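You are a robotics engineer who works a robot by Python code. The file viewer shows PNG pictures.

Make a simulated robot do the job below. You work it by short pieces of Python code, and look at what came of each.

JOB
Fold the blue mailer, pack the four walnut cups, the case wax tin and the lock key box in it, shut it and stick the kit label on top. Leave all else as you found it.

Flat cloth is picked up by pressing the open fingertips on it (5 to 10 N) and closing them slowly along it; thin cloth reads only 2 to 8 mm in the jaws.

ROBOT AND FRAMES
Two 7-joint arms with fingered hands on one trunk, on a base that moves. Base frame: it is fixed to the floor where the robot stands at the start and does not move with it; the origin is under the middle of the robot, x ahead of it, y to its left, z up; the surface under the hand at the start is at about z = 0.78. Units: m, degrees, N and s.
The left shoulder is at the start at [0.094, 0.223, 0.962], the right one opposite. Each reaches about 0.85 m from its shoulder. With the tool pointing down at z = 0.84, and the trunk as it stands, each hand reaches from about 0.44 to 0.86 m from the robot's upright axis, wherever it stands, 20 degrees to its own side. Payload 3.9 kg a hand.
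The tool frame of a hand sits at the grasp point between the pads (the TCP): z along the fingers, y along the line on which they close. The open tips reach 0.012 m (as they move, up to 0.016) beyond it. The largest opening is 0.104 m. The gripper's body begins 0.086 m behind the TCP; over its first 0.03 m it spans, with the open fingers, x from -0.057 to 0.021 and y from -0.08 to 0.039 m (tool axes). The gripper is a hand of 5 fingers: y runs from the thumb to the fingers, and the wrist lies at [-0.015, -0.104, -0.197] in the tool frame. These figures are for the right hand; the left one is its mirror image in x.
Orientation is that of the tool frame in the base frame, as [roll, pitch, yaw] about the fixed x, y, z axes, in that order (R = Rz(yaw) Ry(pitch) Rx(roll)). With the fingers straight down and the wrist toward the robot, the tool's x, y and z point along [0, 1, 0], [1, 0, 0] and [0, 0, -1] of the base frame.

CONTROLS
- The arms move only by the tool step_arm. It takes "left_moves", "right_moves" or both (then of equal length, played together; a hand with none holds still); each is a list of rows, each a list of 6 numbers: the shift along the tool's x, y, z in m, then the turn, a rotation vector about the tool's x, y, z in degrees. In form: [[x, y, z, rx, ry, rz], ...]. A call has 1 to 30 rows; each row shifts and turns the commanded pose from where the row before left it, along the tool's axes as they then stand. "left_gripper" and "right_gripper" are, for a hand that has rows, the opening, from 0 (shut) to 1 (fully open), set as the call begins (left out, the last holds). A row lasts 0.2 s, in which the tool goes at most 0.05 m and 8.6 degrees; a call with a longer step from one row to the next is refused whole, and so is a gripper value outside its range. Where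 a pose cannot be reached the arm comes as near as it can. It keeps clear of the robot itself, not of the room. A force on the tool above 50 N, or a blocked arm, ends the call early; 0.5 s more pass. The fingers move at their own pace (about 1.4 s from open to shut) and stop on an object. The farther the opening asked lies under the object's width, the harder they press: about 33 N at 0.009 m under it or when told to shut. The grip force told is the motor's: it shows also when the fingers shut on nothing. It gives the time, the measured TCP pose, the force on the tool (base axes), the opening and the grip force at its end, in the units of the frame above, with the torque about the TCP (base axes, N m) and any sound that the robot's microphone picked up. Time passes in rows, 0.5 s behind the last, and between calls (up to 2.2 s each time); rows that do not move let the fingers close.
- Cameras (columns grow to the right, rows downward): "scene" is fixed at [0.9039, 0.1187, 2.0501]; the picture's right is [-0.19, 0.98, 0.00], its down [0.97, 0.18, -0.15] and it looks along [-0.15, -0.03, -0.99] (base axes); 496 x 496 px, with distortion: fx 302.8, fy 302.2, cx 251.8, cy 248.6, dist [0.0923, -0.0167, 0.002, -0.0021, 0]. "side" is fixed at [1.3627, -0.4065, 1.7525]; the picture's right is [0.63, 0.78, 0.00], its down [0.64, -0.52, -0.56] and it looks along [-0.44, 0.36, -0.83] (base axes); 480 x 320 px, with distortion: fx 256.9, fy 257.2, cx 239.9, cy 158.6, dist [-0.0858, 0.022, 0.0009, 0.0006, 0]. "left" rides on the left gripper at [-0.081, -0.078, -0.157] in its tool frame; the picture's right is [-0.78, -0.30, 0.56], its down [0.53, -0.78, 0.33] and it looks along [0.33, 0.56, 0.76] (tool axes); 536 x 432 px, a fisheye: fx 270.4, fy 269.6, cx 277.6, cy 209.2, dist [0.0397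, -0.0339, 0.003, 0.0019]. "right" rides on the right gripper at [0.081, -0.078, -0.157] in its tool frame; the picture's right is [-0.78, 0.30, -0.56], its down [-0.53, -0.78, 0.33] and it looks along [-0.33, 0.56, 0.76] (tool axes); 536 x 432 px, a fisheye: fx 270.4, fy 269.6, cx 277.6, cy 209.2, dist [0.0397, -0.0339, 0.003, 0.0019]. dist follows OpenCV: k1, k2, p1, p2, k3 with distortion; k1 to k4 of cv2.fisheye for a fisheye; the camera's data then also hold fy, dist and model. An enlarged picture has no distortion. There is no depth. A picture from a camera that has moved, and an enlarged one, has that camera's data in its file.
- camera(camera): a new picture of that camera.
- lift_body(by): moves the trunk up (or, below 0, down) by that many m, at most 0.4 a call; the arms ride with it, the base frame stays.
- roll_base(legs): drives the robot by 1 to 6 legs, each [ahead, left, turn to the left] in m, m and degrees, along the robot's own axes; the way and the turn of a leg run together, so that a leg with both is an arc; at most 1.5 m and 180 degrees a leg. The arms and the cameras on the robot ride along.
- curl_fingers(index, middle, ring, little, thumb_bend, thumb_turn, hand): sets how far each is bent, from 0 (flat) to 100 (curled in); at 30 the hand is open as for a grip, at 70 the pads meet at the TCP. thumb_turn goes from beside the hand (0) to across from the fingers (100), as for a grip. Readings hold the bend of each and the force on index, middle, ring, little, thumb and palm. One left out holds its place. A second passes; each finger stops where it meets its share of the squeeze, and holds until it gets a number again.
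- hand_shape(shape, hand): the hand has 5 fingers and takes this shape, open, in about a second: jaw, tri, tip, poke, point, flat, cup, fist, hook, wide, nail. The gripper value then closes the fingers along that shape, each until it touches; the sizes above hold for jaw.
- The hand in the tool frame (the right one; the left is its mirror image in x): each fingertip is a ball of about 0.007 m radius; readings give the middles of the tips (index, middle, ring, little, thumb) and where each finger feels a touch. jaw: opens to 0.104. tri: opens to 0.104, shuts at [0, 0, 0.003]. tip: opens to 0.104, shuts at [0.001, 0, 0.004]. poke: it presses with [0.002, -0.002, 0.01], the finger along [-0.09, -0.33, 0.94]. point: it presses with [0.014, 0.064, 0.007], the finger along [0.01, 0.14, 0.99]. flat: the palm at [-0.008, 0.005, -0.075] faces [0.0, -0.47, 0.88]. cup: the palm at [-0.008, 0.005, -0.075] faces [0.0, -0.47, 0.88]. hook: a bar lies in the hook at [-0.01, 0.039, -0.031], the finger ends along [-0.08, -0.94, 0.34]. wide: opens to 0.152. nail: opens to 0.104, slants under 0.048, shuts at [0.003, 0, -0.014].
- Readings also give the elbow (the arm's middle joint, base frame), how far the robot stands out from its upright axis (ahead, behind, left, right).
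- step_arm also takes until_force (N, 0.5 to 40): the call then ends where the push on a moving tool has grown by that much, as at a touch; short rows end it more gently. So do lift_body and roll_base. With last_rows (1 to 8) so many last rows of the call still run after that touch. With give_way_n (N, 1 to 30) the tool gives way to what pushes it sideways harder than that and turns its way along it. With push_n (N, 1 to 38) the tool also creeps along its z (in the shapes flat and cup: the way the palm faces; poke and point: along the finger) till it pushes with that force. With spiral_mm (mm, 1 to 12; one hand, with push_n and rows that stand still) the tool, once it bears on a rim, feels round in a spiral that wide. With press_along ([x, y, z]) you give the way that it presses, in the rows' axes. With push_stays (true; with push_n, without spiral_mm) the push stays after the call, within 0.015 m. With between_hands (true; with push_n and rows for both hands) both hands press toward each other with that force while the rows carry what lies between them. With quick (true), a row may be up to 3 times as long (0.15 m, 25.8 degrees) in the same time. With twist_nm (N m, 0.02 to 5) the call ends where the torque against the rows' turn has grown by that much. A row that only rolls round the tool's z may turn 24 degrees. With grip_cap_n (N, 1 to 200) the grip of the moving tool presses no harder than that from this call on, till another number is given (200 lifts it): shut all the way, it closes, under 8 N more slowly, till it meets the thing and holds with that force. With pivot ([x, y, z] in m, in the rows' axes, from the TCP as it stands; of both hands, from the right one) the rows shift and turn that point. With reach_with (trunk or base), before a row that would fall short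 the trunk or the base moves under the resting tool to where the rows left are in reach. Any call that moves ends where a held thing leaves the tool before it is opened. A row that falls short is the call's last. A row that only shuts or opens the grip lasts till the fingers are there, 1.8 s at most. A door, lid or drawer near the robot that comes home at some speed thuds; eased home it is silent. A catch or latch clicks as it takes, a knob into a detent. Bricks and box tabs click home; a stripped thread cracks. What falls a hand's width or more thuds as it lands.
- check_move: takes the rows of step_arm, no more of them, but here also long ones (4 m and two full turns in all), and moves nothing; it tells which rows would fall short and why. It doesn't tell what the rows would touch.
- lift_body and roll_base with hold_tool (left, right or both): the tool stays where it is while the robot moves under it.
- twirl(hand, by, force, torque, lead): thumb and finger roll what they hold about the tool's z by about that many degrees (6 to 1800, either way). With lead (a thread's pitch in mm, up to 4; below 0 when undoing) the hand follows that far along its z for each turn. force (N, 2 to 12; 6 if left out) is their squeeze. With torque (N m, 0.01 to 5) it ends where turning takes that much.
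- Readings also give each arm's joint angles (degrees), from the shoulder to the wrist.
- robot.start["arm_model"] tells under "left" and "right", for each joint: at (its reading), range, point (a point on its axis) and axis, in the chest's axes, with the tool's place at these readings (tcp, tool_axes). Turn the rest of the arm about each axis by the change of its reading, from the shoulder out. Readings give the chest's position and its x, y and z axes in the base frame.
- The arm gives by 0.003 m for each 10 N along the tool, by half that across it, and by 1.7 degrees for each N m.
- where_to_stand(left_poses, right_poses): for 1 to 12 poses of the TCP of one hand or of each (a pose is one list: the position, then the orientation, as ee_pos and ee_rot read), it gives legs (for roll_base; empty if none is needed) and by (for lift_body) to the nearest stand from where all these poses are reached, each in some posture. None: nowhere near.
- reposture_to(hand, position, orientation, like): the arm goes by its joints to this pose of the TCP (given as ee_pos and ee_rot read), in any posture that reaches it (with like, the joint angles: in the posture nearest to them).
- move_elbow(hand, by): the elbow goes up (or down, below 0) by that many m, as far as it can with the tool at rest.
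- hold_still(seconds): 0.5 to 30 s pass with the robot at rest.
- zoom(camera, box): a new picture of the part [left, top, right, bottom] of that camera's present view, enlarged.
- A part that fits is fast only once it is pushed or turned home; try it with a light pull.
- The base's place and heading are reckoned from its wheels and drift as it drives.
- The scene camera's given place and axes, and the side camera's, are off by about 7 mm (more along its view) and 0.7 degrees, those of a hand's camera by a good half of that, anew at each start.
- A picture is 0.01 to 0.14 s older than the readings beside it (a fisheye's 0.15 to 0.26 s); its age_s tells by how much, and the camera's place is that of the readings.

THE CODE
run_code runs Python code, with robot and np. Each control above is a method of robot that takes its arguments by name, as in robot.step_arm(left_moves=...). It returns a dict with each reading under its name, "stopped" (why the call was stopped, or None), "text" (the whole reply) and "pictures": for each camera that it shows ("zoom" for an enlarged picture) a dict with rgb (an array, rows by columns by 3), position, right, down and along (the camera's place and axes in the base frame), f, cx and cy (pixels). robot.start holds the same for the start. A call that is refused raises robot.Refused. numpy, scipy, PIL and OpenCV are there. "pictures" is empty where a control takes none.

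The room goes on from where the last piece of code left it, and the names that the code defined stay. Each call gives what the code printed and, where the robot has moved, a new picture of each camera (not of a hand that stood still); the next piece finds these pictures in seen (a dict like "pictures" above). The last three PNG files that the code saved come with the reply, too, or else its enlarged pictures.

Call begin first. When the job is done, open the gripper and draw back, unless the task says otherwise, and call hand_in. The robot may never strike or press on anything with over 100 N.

Request:
begin()

```text
The code runs in /workdir/runs/start0.
t: 0.0
left_ee_pos: [0.4244, 0.1851, 0.9911]
left_ee_rot: [-179.9, -0.1, 90.1]
left_wrist_force: [0.0, -0.3, 0.5]
left_torque: [0.02, -0.01, 0.02]
left_grip_width: 0.1033
left_finger_force: 0.1
left_shape: jaw
left_bend: [30.0, 30.0, 30.0, 30.0, 30.0, 97.0]
left_finger forces: [0.0, 0.0, 0.0, 0.0, 0.0, 0.1]
left_fingertips: [[-0.006, 0.0573, 0.0037], [0.0106, 0.0589, 0.0042], [0.0284, 0.0601, -0.0003], [0.0432, 0.0573, -0.0186], [0.0003, -0.059, 0.0019]]
left_joint angles: [120.8, 48.0, -51.8, 126.5, 89.0, -115.3, 73.1]
left_elbow: [0.3157, 0.4557, 1.0281]
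right_ee_pos: [0.5146, -0.1748, 0.9969]
right_ee_rot: [-179.8, 0.1, 90.1]
right_wrist_force: [-0.5, -0.4, 0.5]
right_torque: [-0.01, 0.01, 0.01]
right_grip_width: 0.1036
right_finger_force: 0.0
right_shape: jaw
right_bend: [30.0, 30.0, 30.0, 30.0, 30.0, 97.0]
right_finger forces: [0.0, 0.0, 0.0, 0.1, 0.1, 0.0]
right_fingertips: [[0.006, 0.0576, 0.0035], [-0.0112, 0.0593, 0.0038], [-0.0282, 0.0585, -0.0001], [-0.0431, 0.0572, -0.0187], [-0.0001, -0.0588, 0.0023]]
right_joint angles: [113.3, 39.0, -50.1, 110.6, -107.2, 115.0, -120.6]
right_elbow: [0.3583, -0.4173, 1.0023]
trunk travel left (down, up): [-0.1, 0.291]
robot x, y, heading: [-0.0006, -0.002, -0.0]
stands out: [0.59, 0.446, 0.532, 0.494]
chest position: [0.0583, 0.0001, 0.972]
chest axes: [[0.9546, 0.0, -0.298], [0.0, 1.0, -0.0002], [0.298, 0.0002, 0.9546]]
at 0 s; pictures: scene, right, left, side
```

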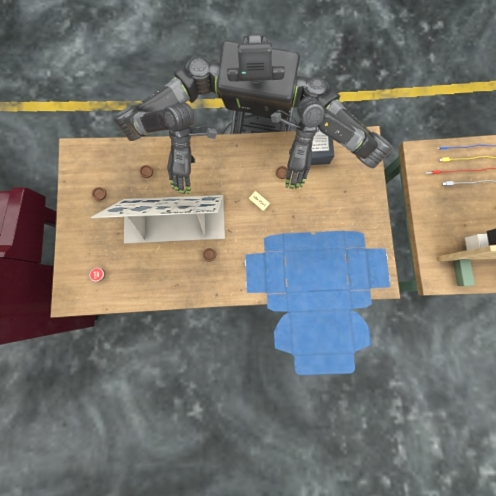

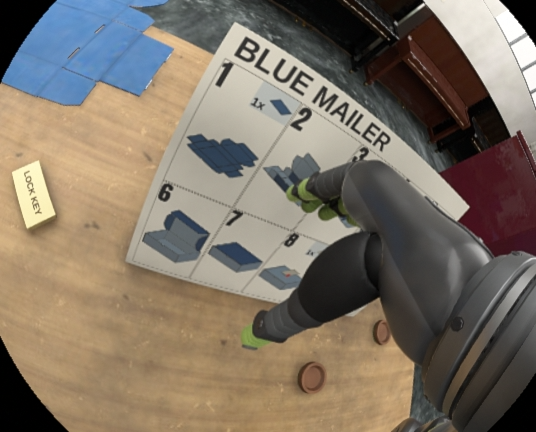

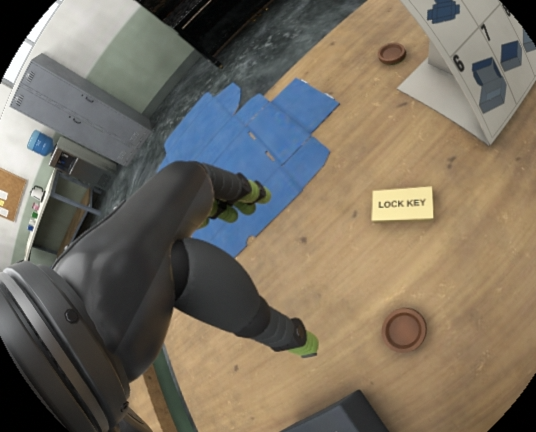

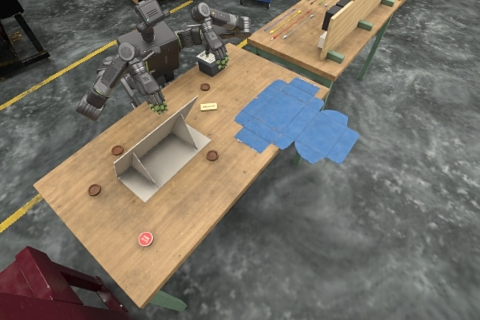

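```python
import numpy as np, cv2, json
from PIL import Image
print(robot.start.keys())
print(robot.start['arm_model'])
for k,v in robot.start['pictures'].items():
    print(k, {a:(b if a!='rgb' else b.shape) for a,b in v.items()})
r=robot.zoom(camera='scene', box=[230,215,410,395]); Image.fromarray(r['pictures']['zoom']['rgb']).save('a.png')
print({a:(b if a!='rgb' else b.shape) for a,b in r['pictures']['zoom'].items()})
r=robot.zoom(camera='right', box=[110,10,410,310]); Image.fromarray(r['pictures']['zoom']['rgb']).save('b.png')
r=robot.zoom(camera='scene', box=[230,100,370,240]); Image.fromarray(r['pictures']['zoom']['rgb']).save('c.png')
```

```text
dict_keys(['stopped', 'text', 't', 'left_ee_pos', 'left_ee_rot', 'left_wrist_force', 'left_torque', 'left_grip_width', 'left_finger_force', 'left_shape', 'left_bend', 'left_finger forces', 'left_fingertips', 'left_joint angles', 'left_elbow', 'right_ee_pos', 'right_ee_rot', 'right_wrist_force', 'right_torque', 'right_grip_width', 'right_finger_force', 'right_shape', 'right_bend', 'right_finger forces', 'right_fingertips', 'right_joint angles', 'right_elbow', 'trunk travel left (down, up)', 'robot x, y, heading', 'stands out', 'chest position', 'chest axes', 'pictures', 'arm_model'])
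{'left': {'at': [120.8, 47.99, -51.83, 126.5, 89.01, -115.3, 73.06], 'range': [[-66.0, 170.0], [-23.0, 147.0], [-147.0, 147.0], [2.0, 144.0], [-164.0, 164.0], [-115.0, 115.0], [-172.0, 172.0]], 'point': [[0.0373, 0.1534, 0.0001], [0.0373, 0.2229, 0.0001], [0.0937, 0.2959, 0.0339], [0.2289, 0.4558, 0.1295], [0.2216, 0.3777, 0.1897], [0.1816, 0.1999, 0.2848], [0.2264, 0.1999, 0.2529]], 'axis': [[0.0, -1.0, -0.0002], [-0.5144, -0.0002, 0.8576], [-0.5739, -0.743, -0.3444], [0.7982, -0.4135, -0.4381], [0.1942, 0.865, -0.4626], [-0.5564, -0.2913, -0.7782], [-0.8134, -0.0002, 0.5817]], 'slides': [False, False, False, False, False, False, False], 'tcp': [0.3404, 0.1849, 0.1279], 'tool_axes': [[-0.0001, 1.0, 0.0002], [0.9541, 0.0, 0.2995], [0.2995, 0.0002, -0.9541]]}, 'right': {'at': [113.33, 38.95, -50.15, 110.61, -107.21, 115.01, -120.58], 'range': [[-66.0, 170.0], [-23.0, 147.0], [-147.0, 147.0], [2.0, 144.0], [-164.0, 164.0], [-115.0, 115.0], [-172.0, 172.0]], 'point': [[0.0373, -0.1537, 0.0], [0.0373, -0.2232, 0.0], [0.1074, -0.285, 0.0305], [0.2747, -0.4172, 0.1171], [0.282, -0.3493, 0.1885], [0.2664, -0.1889, 0.3163], [0.3112, -0.1889, 0.2843]], 'axis': [[0.0, -1.0, -0.0002], [0.3985, 0.0002, -0.9172], [0.7133, -0.6287, 0.3098], [-0.6754, -0.4985, 0.5435], [-0.0758, 0.78, 0.6212], [-0.5008, 0.5089, -0.7001], [0.8134, 0.0002, -0.5817]], 'slides': [False, False, False, False, False, False, False], 'tcp': [0.4252, -0.1739, 0.1594], 'tool_axes': [[-0.0001, 1.0, 0.0002], [0.9541, 0.0001, 0.2996], [0.2996, 0.0002, -0.9541]]}}
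scene {'position': array([0.9039, 0.1187, 2.0501]), 'right': array([-0.1854,  0.9827,  0.    ]), 'down': array([ 0.9711,  0.1832, -0.1528]), 'along': array([-0.1501, -0.0283, -0.9883]), 'f': 302.8, 'cx': 251.8, 'cy': 248.6, 'fy': 302.2, 'dist': array([ 0.0923, -0.0167,  0.002 , -0.0021,  0.    ]), 'model': 'radial', 'age_s': 0.02, 'rgb': (496, 496, 3)}
right {'position': array([ 0.4354, -0.0909,  1.1527]), 'right': array([ 0.2964, -0.7771,  0.5552]), 'down': array([-0.7778, -0.5337, -0.3319]), 'along': array([ 0.5542, -0.3335, -0.7627]), 'f': 270.4, 'cx': 277.6, 'cy': 209.2, 'fy': 269.6, 'dist': array([ 0.0397, -0.0339,  0.003 ,  0.0019]), 'model': 'fisheye', 'age_s': 0.244, 'rgb': (432, 536, 3)}
left {'position': array([0.3456, 0.1037, 1.1487]), 'right': array([-0.2959, -0.7759, -0.5572]), 'down': array([-0.7769,  0.5348, -0.3322]), 'along': array([ 0.5558,  0.3346, -0.761 ]), 'f': 270.4, 'cx': 277.6, 'cy': 209.2, 'fy': 269.6, 'dist': array([ 0.0397, -0.0339,  0.003 ,  0.0019]), 'model': 'fisheye', 'age_s': 0.192, 'rgb': (432, 536, 3)}
side {'position': array([ 1.3627, -0.4065,  1.7525]), 'right': array([0.6315, 0.7754, 0.    ]), 'down': array([ 0.6405, -0.5216, -0.5637]), 'along': array([-0.4371,  0.356 , -0.826 ]), 'f': 256.9, 'cx': 239.9, 'cy': 158.6, 'fy': 257.2, 'dist': array([-0.0858,  0.022 ,  0.0009,  0.0006,  0.    ]), 'model': 'radial', 'age_s': 0.025, 'rgb': (320, 480, 3)}
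{'position': array([0.9039, 0.1187, 2.0501]), 'right': array([-0.1854,  0.9827,  0.    ]), 'down': array([ 0.9711,  0.1832, -0.1528]), 'along': array([-0.1501, -0.0283, -0.9883]), 'f': 848.4, 'cx': 61.1, 'cy': 94.2, 'age_s': 0.02, 'rgb': (496, 496, 3)}
at 0 s; pictures: a.png, b.png, c.png
```

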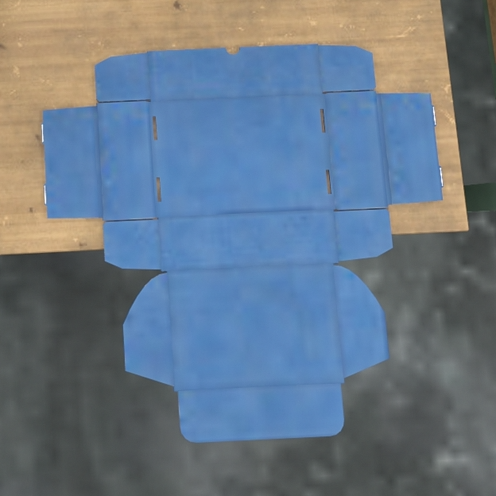

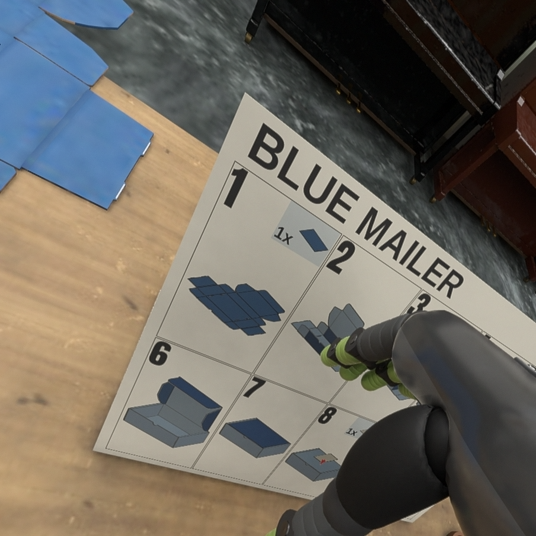

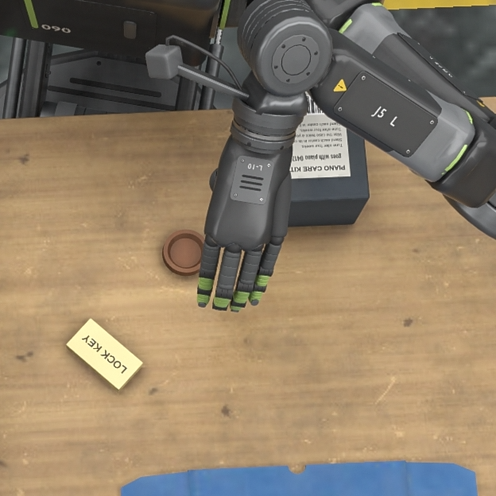

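```python
lib = r'''
import numpy as np, cv2
from PIL import Image, ImageDraw
from scipy.spatial.transform import Rotation as Rot, Slerp
np.set_printoptions(precision=4, suppress=True, linewidth=160)
def Rrpy(rpy): return Rot.from_euler('xyz', rpy, degrees=True).as_matrix()
def rpyR(R): return Rot.from_matrix(R).as_euler('xyz', degrees=True)
def RV(v): return Rot.from_rotvec(np.array(v,float), degrees=True).as_matrix()
def unit(v): v=np.array(v,float); return v/np.linalg.norm(v)
def Raxes(z,y):
    z=unit(z); y=np.array(y,float); y=unit(y-z*(y@z)); return np.stack([np.cross(y,z),y,z],1)
def camR(c):
    R=np.stack([c['right'],c['down'],c['along']],1).astype(float)
    u,s,vt=np.linalg.svd(R); return u@vt
def camK(c): return np.array([[c['f'],0,c['cx']],[0,c.get('fy',c['f']),c['cy']],[0,0,1.]])
def ray(c,px):
    p=np.array(px,float).reshape(-1,1,2); K=camK(c)
    m=c.get('model')
    if m=='fisheye': n=cv2.fisheye.undistortPoints(p,K,np.array(c['dist'],float))
    elif 'dist' in c and c['dist'] is not None: n=cv2.undistortPoints(p,K,np.array(c['dist'],float))
    else: n=cv2.undistortPoints(p,K,None)
    n=n.reshape(-1,2); d=np.c_[n,np.ones(len(n))]@camR(c).T
    return d/np.linalg.norm(d,axis=1,keepdims=True)
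def onz(c,px,z):
    d=ray(c,px); o=np.array(c['position']); t=(z-o[2])/d[:,2]; r=o+d*t[:,None]
    return r[0] if np.ndim(px)==1 else r
def onplane(c,px,p0,n):
    d=ray(c,px); o=np.array(c['position']); n=np.array(n,float); t=((np.array(p0)-o)@n)/(d@n); r=o+d*t[:,None]
    return r[0] if np.ndim(px)==1 else r
def proj(c,P):
    P0=np.array(P,float); P=(P0.reshape(-1,3)-c['position'])@camR(c); K=camK(c); m=c.get('model')
    if m=='fisheye':
        r=np.hypot(P[:,0],P[:,1]); th=np.arctan2(r,P[:,2]); k=c['dist']
        td=th*(1+k[0]*th**2+k[1]*th**4+k[2]*th**6+k[3]*th**8)
        uv=np.c_[K[0,0]*td*P[:,0]/np.maximum(r,1e-9)+K[0,2],K[1,1]*td*P[:,1]/np.maximum(r,1e-9)+K[1,2]]
    else:
        d=np.array(c['dist'],float) if 'dist' in c and c['dist'] is not None else None
        uv=cv2.projectPoints(P.reshape(-1,1,3),np.zeros(3),np.zeros(3),K,d)[0].reshape(-1,2)
    return uv[0] if P0.ndim==1 else uv
def tri(pairs):
    A=np.zeros((3,3)); b=np.zeros(3); L=[]
    for c,px in pairs:
        d=ray(c,px)[0]; M=np.eye(3)-np.outer(d,d); A+=M; b+=M@c['position']; L.append((M,np.array(c['position'])))
    p=np.linalg.solve(A,b); return p,[round(float(np.linalg.norm(M@(p-o))),4) for M,o in L]
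def save(im,name,scale=1):
    if isinstance(im,dict): im=im['rgb']
    im=Image.fromarray(np.ascontiguousarray(im))
    if scale!=1: im=im.resize((int(im.width*scale),int(im.height*scale)),Image.BICUBIC)
    im.save(name)
def zoom(cam,box,name=None,scale=1):
    c=robot.zoom(camera=cam,box=[int(b) for b in box])['pictures']['zoom']
    if name: save(c,name,scale)
    return c
def cam(name): return robot.camera(camera=name)['pictures'][name]
def zoomat(camn,P,half=40,name=None,scale=1,c=None):
    c=c or cam(camn); u,v=proj(c,P); H,W=c['rgb'].shape[:2]
    u=min(max(u,half),W-half); v=min(max(v,half),H-half)
    return zoom(camn,[u-half,v-half,u+half,v+half],name,scale)
def ortho(c,x0,x1,y0,y1,z,res=0.001,name=None,grid=0.05):
    """top view as seen by the robot: up = +x, left = +y"""
    xs=np.arange(x1,x0,-res); ys=np.arange(y1,y0,-res); X,Y=np.meshgrid(xs,ys,indexing='ij')
    uv=proj(c,np.c_[X.ravel(),Y.ravel(),np.full(X.size,z)]).reshape(*X.shape,2).astype(np.float32)
    im=cv2.remap(c['rgb'],uv[...,0],uv[...,1],cv2.INTER_CUBIC).copy()
    if grid:
        for x in np.arange(np.ceil(x0/grid)*grid,x1,grid):
            r=int(round((x1-x)/res)); cv2.line(im,(0,r),(8,r),(255,255,0),1); cv2.putText(im,'%.2f'%x,(10,r+4),0,0.35,(255,255,0),1)
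            for y in np.arange(np.ceil(y0/grid)*grid,y1,grid):
                q=int(round((y1-y)/res)); cv2.drawMarker(im,(q,r),(255,255,0),cv2.MARKER_CROSS,5,1)
        for y in np.arange(np.ceil(y0/grid)*grid,y1,grid):
            q=int(round((y1-y)/res)); cv2.putText(im,'%.2f'%y,(q-12,10),0,0.35,(255,255,0),1)
    if name: save(im,name)
    return im
def view(c,target,up=(0,0,1),fov=60,size=600,name=None):
    """upright pinhole view from a camera picture"""
    a=unit(np.array(target,float)-c['position']); r=unit(np.cross(a,up)); d=np.cross(a,r)
    f=size/2/np.tan(np.radians(fov/2)); v=dict(position=c['position'],right=r,down=d,along=a,f=f,cx=size/2,cy=size/2)
    U,V=np.meshgrid(np.arange(size),np.arange(size)); D=((U-size/2)/f)[...,None]*r+((V-size/2)/f)[...,None]*d+a
    uv=proj(c,D.reshape(-1,3)+c['position']).reshape(size,size,2).astype(np.float32)
    v['rgb']=cv2.remap(c['rgb'],uv[...,0],uv[...,1],cv2.INTER_CUBIC)
    if name: save(v,name)
    return v
'''
open('lib.py','w').write(lib); exec(lib)
S=robot.start['pictures']
sc=S['scene']
for n,px in dict(cup1=(147,172),cup2=(99,194),cup3=(209,255),cup4=(282,172),tin=(96,274),key=(260,201),tl=(59,139),bl=(51,316),br=(399,298),tr=(380,127),boardL=(124,242),boardR=(224,238),boardtopL=(91,217),boardtopR=(223,207)).items():
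    print(n,onz(sc,px,0.78))
z1=zoom('scene',[230,215,410,395])
ortho(z1,0.55,1.25,0.0,0.75,0.78,name='a.png')
zoom('scene',[70,150,240,320],'b.png',1.5)
zoom('side',[170,30,290,150],'c.png',1.5)
```

```text
cup1 [ 0.4633 -0.4272  0.78  ]
cup2 [ 0.5992 -0.5998  0.78  ]
cup3 [ 0.7713 -0.09    0.78  ]
cup4 [0.3508 0.1496 0.78  ]
tin [ 0.9318 -0.5236  0.78  ]
key [0.4983 0.0785 0.78  ]
tl [ 0.3934 -0.8204  0.78  ]
bl [ 1.1214 -0.6452  0.78  ]
br [0.7992 0.7074 0.78  ]
tr [0.071  0.5377 0.78  ]
boardL [ 0.7821 -0.4484  0.78  ]
boardR [ 0.6879 -0.0426  0.78  ]
boardtopL [ 0.7031 -0.6062  0.78  ]
boardtopR [ 0.5547 -0.0739  0.78  ]
at 0 s; pictures: a.png, b.png, c.png
```

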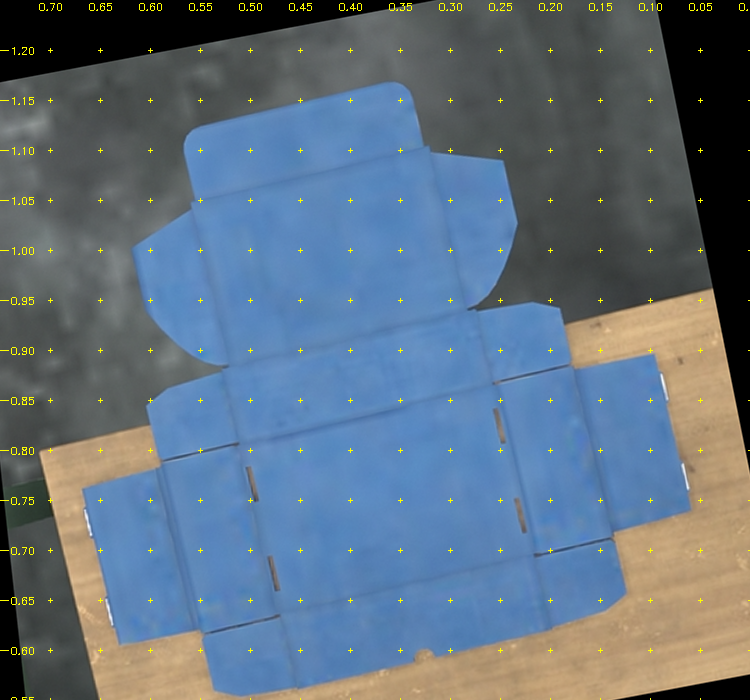

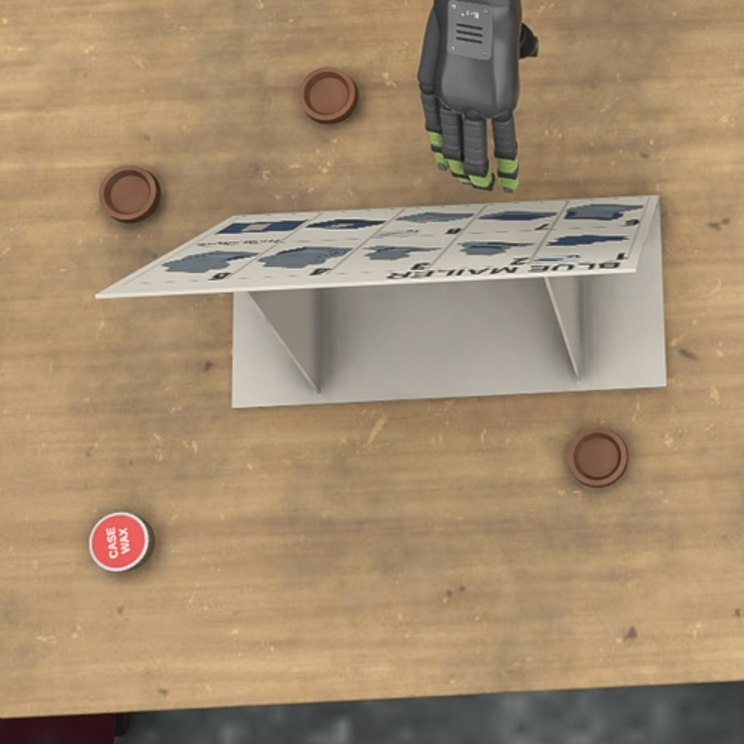

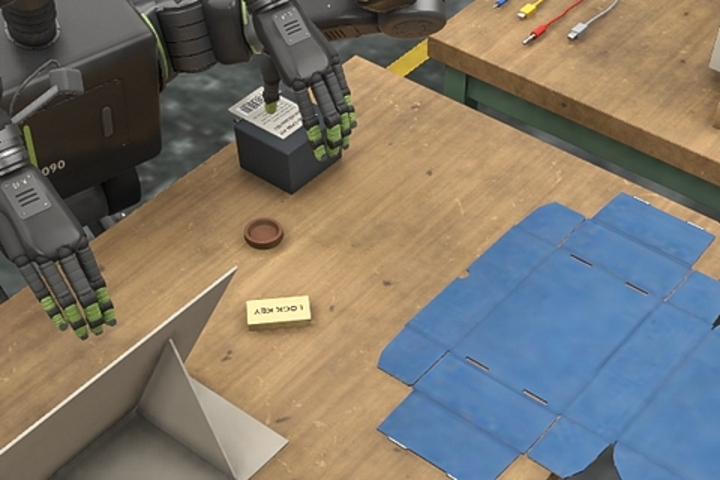

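```python
lib2 = r'''
ST={}
LOG=[]
def upd(r):
    for k,v in r.items():
        if k not in('pictures','text'): ST[k]=v
    return r
def pose(h): return np.array(ST[h+'_ee_pos'],float), Rrpy(ST[h+'_ee_rot'])
def rows_path(p0,R0,wps,step=0.04,ang=7.5,n=None):
    """wps: list of (p,R). gives rows"""
    rows=[]; p=p0.copy(); R=R0.copy()
    for i,(p1,R1) in enumerate(wps):
        p1=p.copy() if p1 is None else np.array(p1,float); R1=R.copy() if R1 is None else R1
        rv=Rot.from_matrix(R.T@R1).as_rotvec(degrees=True)
        k=max(1,int(np.ceil(max(np.linalg.norm(p1-p)/step,np.linalg.norm(rv)/ang)-1e-9))) if n is None else n[i]
        dp=(p1-p)/k
        for j in range(k):
            rows.append([float(x) for x in np.r_[R.T@dp,rv/k]]); R=R@RV(rv/k)
        p=p1; R=R1
    return rows
def nrows(p0,R0,wps,step,ang):
    out=[]; p=p0; R=R0
    for p1,R1 in wps:
        p1=p if p1 is None else np.array(p1,float); R1=R if R1 is None else R1
        rv=Rot.from_matrix(R.T@R1).as_rotvec(degrees=True)
        out.append(max(1,int(np.ceil(max(np.linalg.norm(p1-p)/step,np.linalg.norm(rv)/ang)-1e-9)))); p=p1; R=R1
    return out
def rep(h,r=None):
    s='%s p=%s rpy=%s F=%s w=%.4f g=%.1f ff=%s'%(h,np.array(ST[h+'_ee_pos']),ST[h+'_ee_rot'],ST[h+'_wrist_force'],ST[h+'_grip_width'],ST[h+'_finger_force'],ST.get(h+'_finger forces'))
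    print(s)
KNOWN=('t:','left_','right_','trunk travel','robot x','stands out','chest ','at ')
def extra(r):
    for l in r['text'].split('\n'):
        if l.strip() and not l.startswith(KNOWN): print('   >>',l)
def run(L=None,Rr=None,lg=None,rg=None,quiet=False,**kw):
    n=len(L) if L is not None else len(Rr); r=None
    for i in range(0,n,30):
        a=dict(kw)
        if L is not None:
            a['left_moves']=L[i:i+30]
            if lg is not None: a['left_gripper']=lg
        if Rr is not None:
            a['right_moves']=Rr[i:i+30]
            if rg is not None: a['right_gripper']=rg
        r=upd(robot.step_arm(**a)); extra(r)
        if r['stopped']: print('   STOPPED:',r['stopped']); break
    if not quiet:
        if L is not None: rep('left')
        if Rr is not None: rep('right')
    return r
def path(h,wps,step=0.04,ang=7.5,g=None,still=0,**kw):
    p,R=pose(h); rows=rows_path(p,R,wps,step,ang)+[[0]*6]*still
    return run(L=rows,lg=g,**kw) if h=='left' else run(Rr=rows,rg=g,**kw)
def go(h,p=None,R=None,**kw): return path(h,[(p,R)],**kw)
def by(h,d,**kw): return path(h,[(pose(h)[0]+np.array(d,float),None)],**kw)
def both(wl,wr,step=0.04,ang=7.5,lg=None,rg=None,still=0,**kw):
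    pl,Rl=pose('left'); pr,Rr_=pose('right')
    n=np.maximum(nrows(pl,Rl,wl,step,ang),nrows(pr,Rr_,wr,step,ang))
    return run(rows_path(pl,Rl,wl,n=n)+[[0]*6]*still,rows_path(pr,Rr_,wr,n=n)+[[0]*6]*still,lg,rg,**kw)
def grip(h,g,n=1,**kw):
    rows=[[0]*6]*n
    return run(L=rows,lg=g,**kw) if h=='left' else run(Rr=rows,rg=g,**kw)
def chk(h,wps,show=True):
    p,R=pose(h); rows=rows_path(p,R,wps,10,170)
    r=robot.check_move(**{h+'_moves':rows})
    if show: print(r['text'])
    return r
def shape(h,s): r=upd(robot.hand_shape(shape=s,hand=h)); extra(r); return r
def curl(h,**k): r=upd(robot.curl_fingers(hand=h,**k)); extra(r); return r
def still(s=0.5): r=upd(robot.hold_still(seconds=s)); extra(r); return r
def tips(h):
    p,R=pose(h); return p+np.array(ST[h+'_fingertips'])@R.T
R0=Raxes([0,0,-1],[1,0,0])
def Rz(a): return RV([0,0,a])
'''
open('lib2.py','w').write(lib2); exec(lib2)
upd(robot.start)
print(tri([(S['scene'],(215.3,211.9)),(S['right'],(236,22))]))
print(tri([(S['scene'],(220.6,194.8)),(S['right'],(126,263))]))
print(tri([(S['scene'],(260,201)),(S['right'],(33,194)),(S['left'],(402,203)),(S['side'],(208.5,107))]))
print(tips('right'))
r=chk('right',[([0.42,-0.2,1.02],R0),([0.42,-0.42,1.02],R0)])
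print(r.keys())
```

```text
(array([ 0.6479, -0.0504,  1.0445]), [0.0059, 0.0059])
(array([ 0.4995, -0.0872,  0.7791]), [0.0084, 0.0084])
(array([0.4978, 0.0819, 0.7915]), [0.005, 0.0017, 0.0028, 0.0049])
[[ 0.5722 -0.1687  0.9932]
 [ 0.5739 -0.1859  0.9929]
 [ 0.5731 -0.2029  0.9968]
 [ 0.5719 -0.2178  1.0155]
 [ 0.4558 -0.175   0.9948]]
every row is in reach
right fingertips at the last pose, as now bent (base frame): [[0.476, -0.413, 1.017], [0.477, -0.43, 1.016], [0.477, -0.447, 1.02], [0.475, -0.462, 1.039], [0.359, -0.419, 1.017]]
dict_keys(['stopped', 'text', 'every row is in reach', 'right fingertips at the last pose, as now bent (base frame)', 'pictures'])
at 0 s; pictures: scene, side
```

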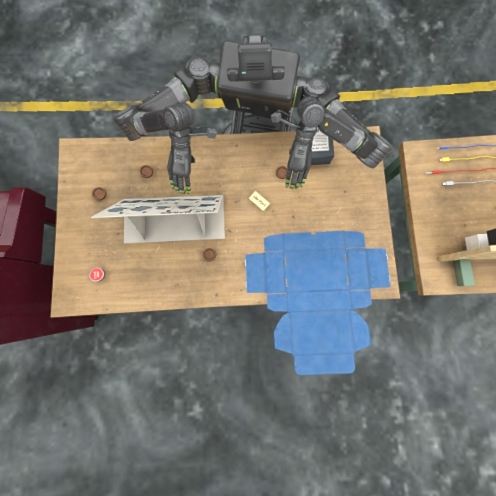

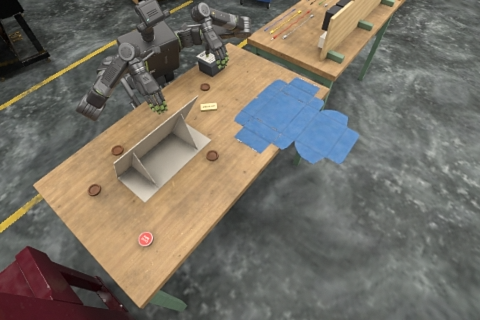

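```python
r=path('right',[([0.43,-0.2,1.0],R0),([0.44,-0.44,0.98],R0)])
c=cam('right')
v=view(c,[0.61,-0.27,0.91],fov=85,size=900,name='a.png')
```

```text
>> right joints allow a turn about the tool's z of: [40.0, -10.0]
right p=[ 0.4364 -0.4374  0.9808] rpy=[179.9, 0.0, 90.0] F=[-0.5, -1.0, -0.5] w=0.1036 g=0.1 ff=[0.0, 0.1, 0.0, 0.0, 0.1, 0.0]
at 3 s; pictures: scene, right, side, a.png
```

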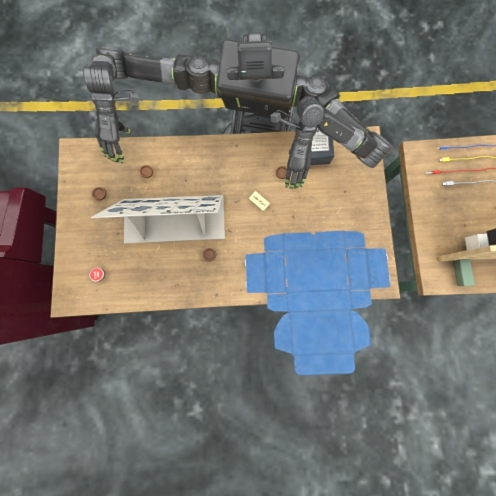

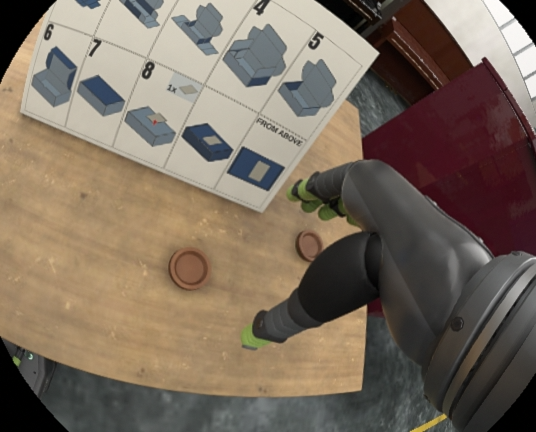

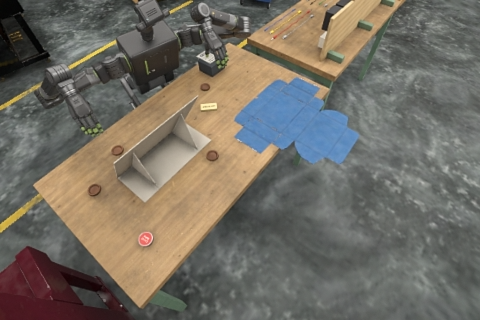

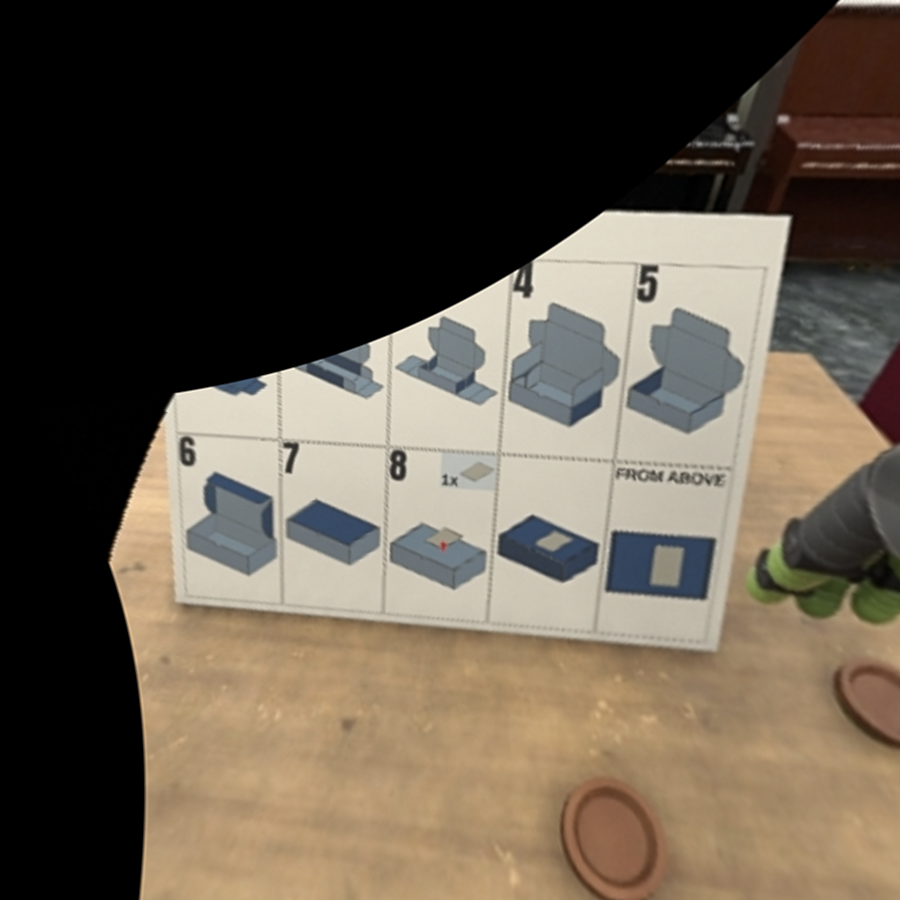

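```python
z=zoom('right',[200,0,360,160]); view(z,z['position']+ray(z,(268,268))[0],fov=38,size=900,name='a.png')
z=zoom('right',[160,85,300,225]); view(z,z['position']+ray(z,(268,268))[0],fov=32,size=900,name='b.png')
z=zoom('right',[20,0,230,210]); view(z,z['position']+ray(z,(288,238))[0],fov=45,size=900,name='c.png')
```

```text
at 3 s; pictures: a.png, b.png, c.png
```

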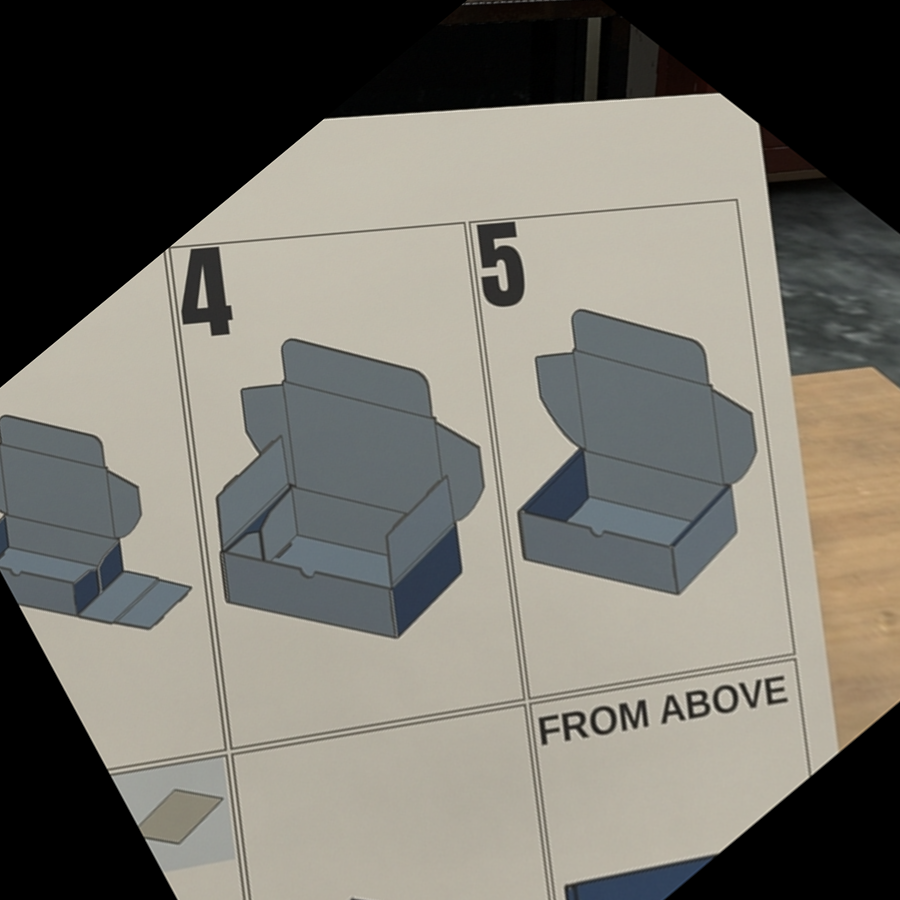

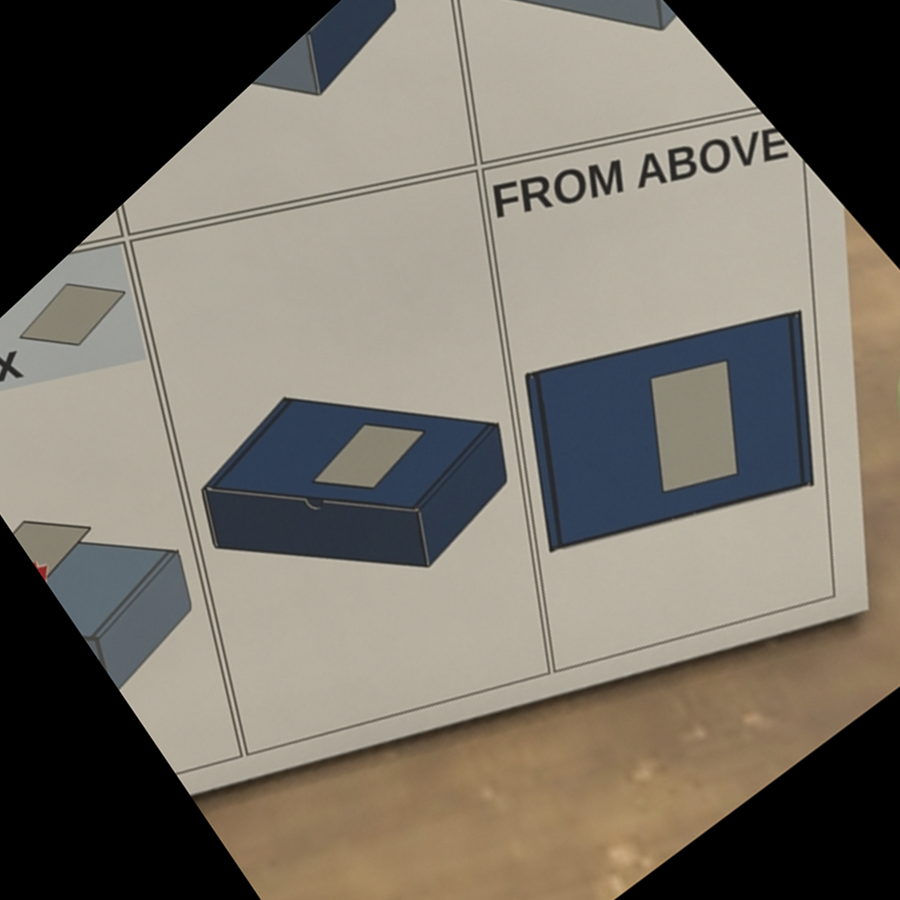

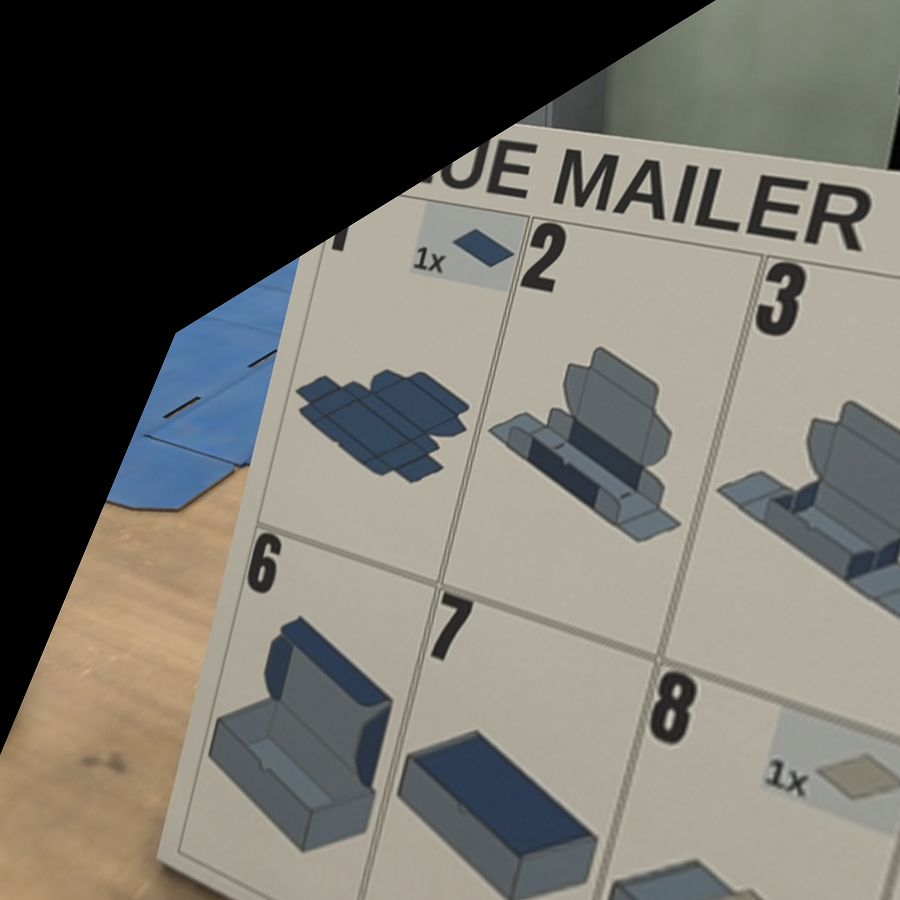

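```python
z=zoom('right',[210,115,310,215])
save(z,'a.png',1.5)
r=path('left',[([0.50,0.2,1.02],R0),([0.58,0.3,1.0],R0)])
zoom('scene',[290,105,360,175],'b.png',1.5)
zoom('side',[185,40,235,90],'c.png',1.5)
```

```text
>> left joints allow a turn about the tool's z of: [100.0, -110.0]
left p=[0.5788 0.3023 0.9996] rpy=[-179.9, -0.1, 90.1] F=[-0.6, 0.2, -0.4] w=0.1033 g=0.0 ff=[0.1, 0.0, 0.1, 0.1, 0.0, 0.1]
at 6 s; pictures: scene, left, side, a.png, b.png, c.png
```

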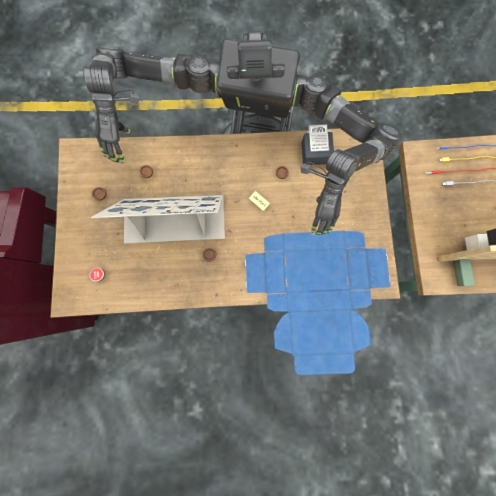

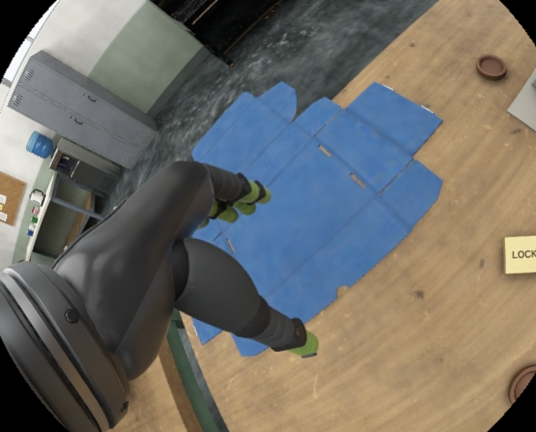

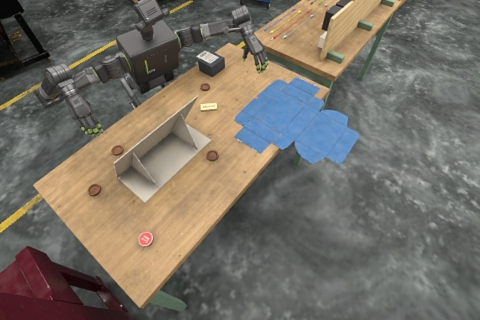

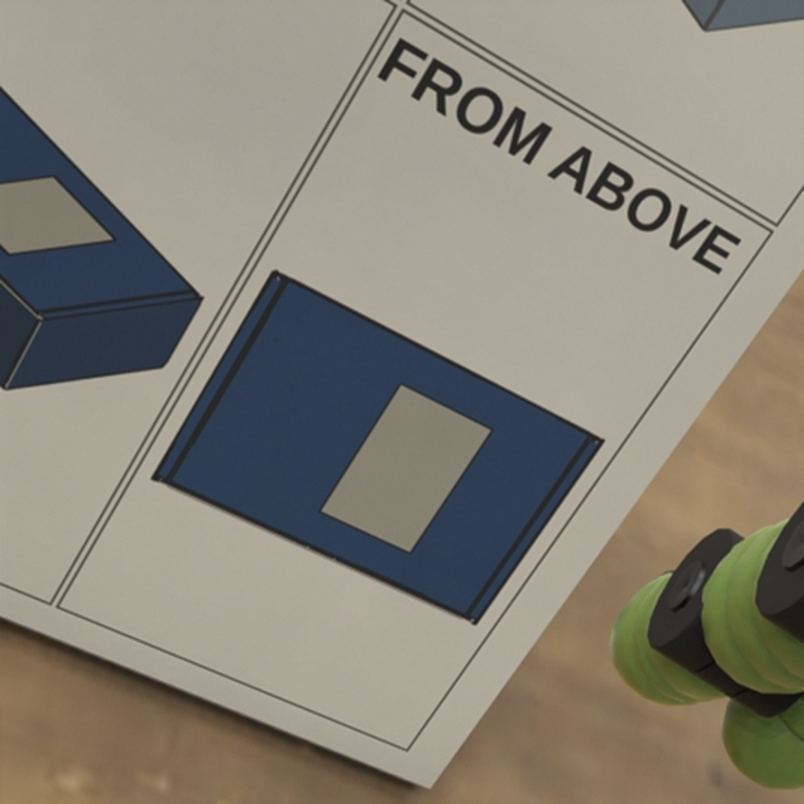

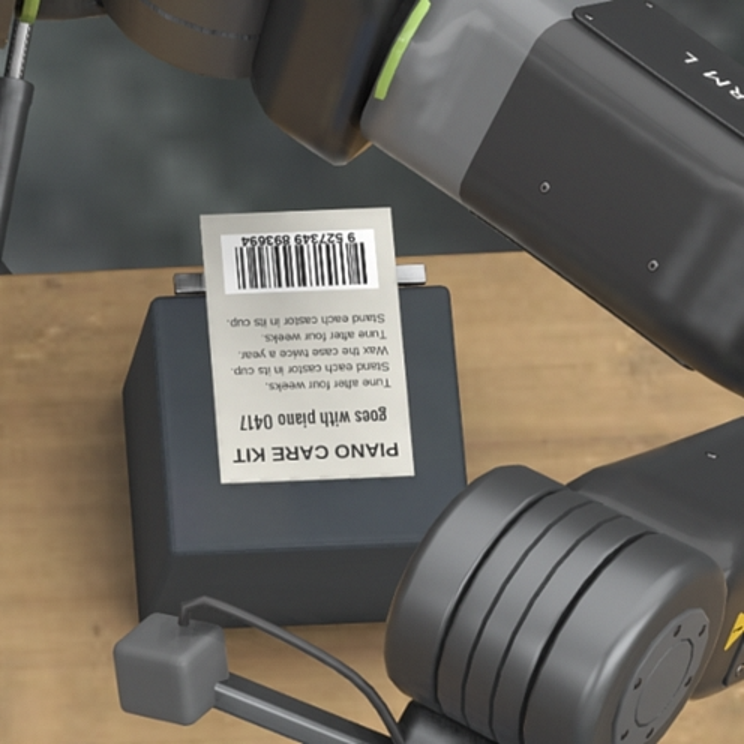

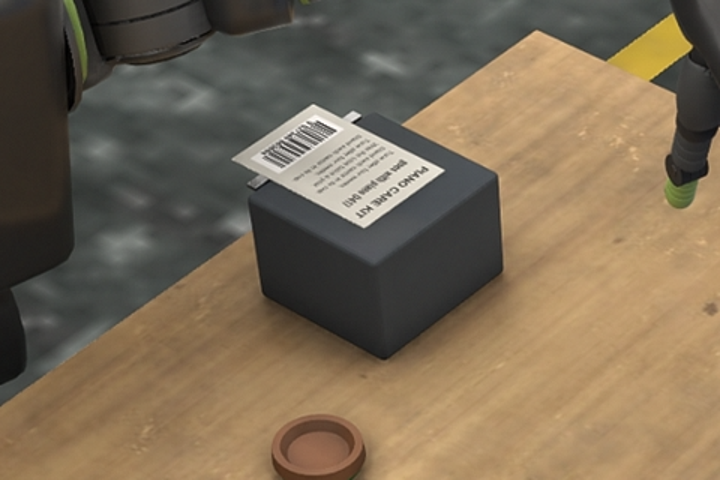

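```python
H=cv2.getPerspectiveTransform(np.float32([(276,271),(604,440),(475,623),(153,479)]),np.float32([(0,1),(1,1),(1,0),(0,0)]))
print(cv2.perspectiveTransform(np.float32([[(402,384),(493,430),(410,552),(320,511)]]),H))
zl=zoom('left',[310,70,460,220],'a.png',1.6)
zl2=zoom('left',[220,220,400,400],'b.png',1.6)
zs=zoom('side',[228,60,338,170],'c.png',1.8)
```

```text
[[[0.433  0.8238]
  [0.7159 0.8227]
  [0.7139 0.1773]
  [0.4318 0.1762]]]
at 6 s; pictures: a.png, b.png, c.png
```

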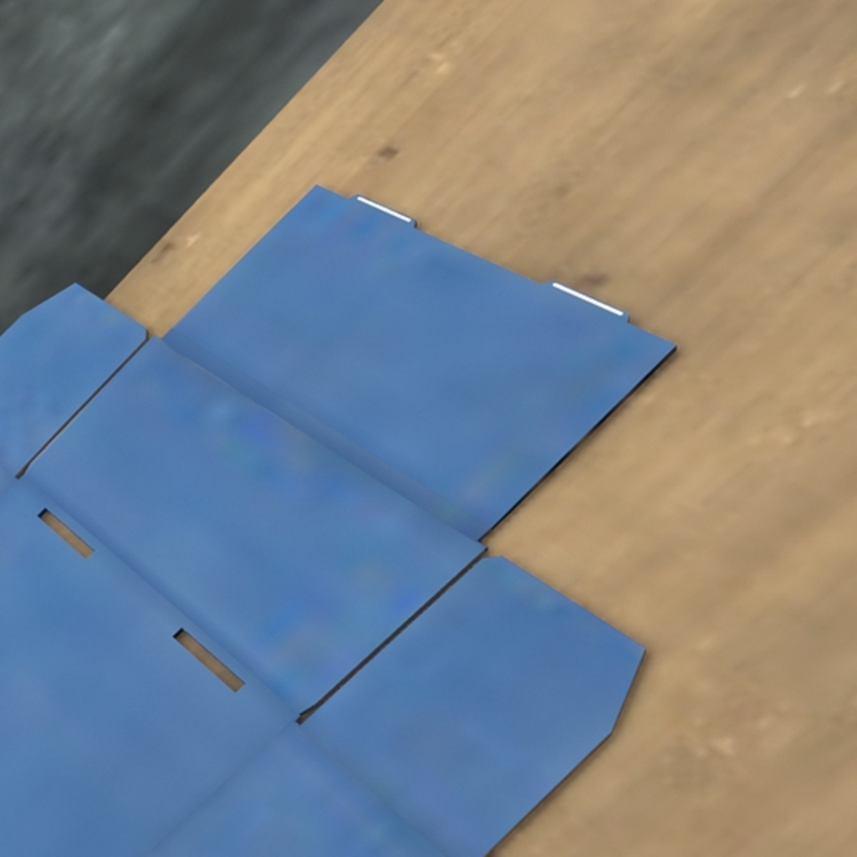

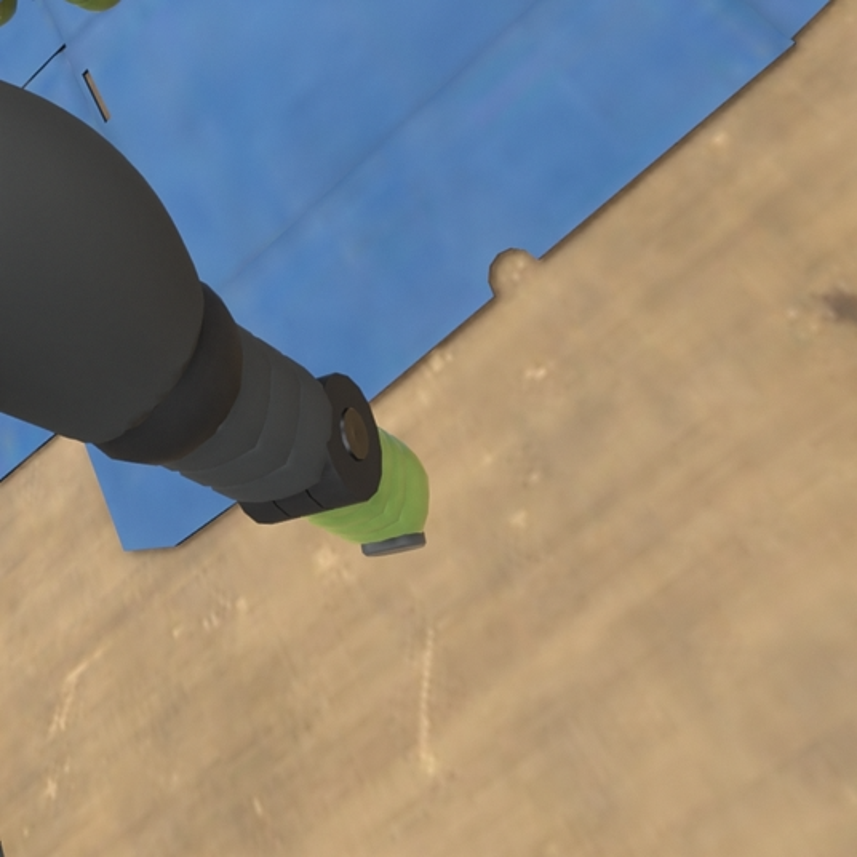

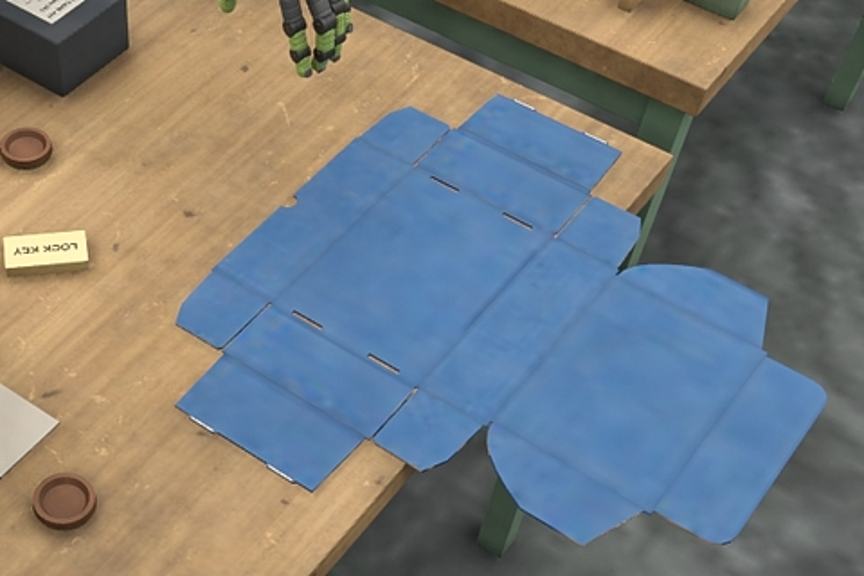

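```python
zoom('scene',[190,15,330,155],'a.png',1.5)
zoom('scene',[350,110,496,320],'b.png',1.5)
zoom('side',[60,0,220,160],'c.png',1.8)
```

```text
at 6 s; pictures: a.png, b.png, c.png
```

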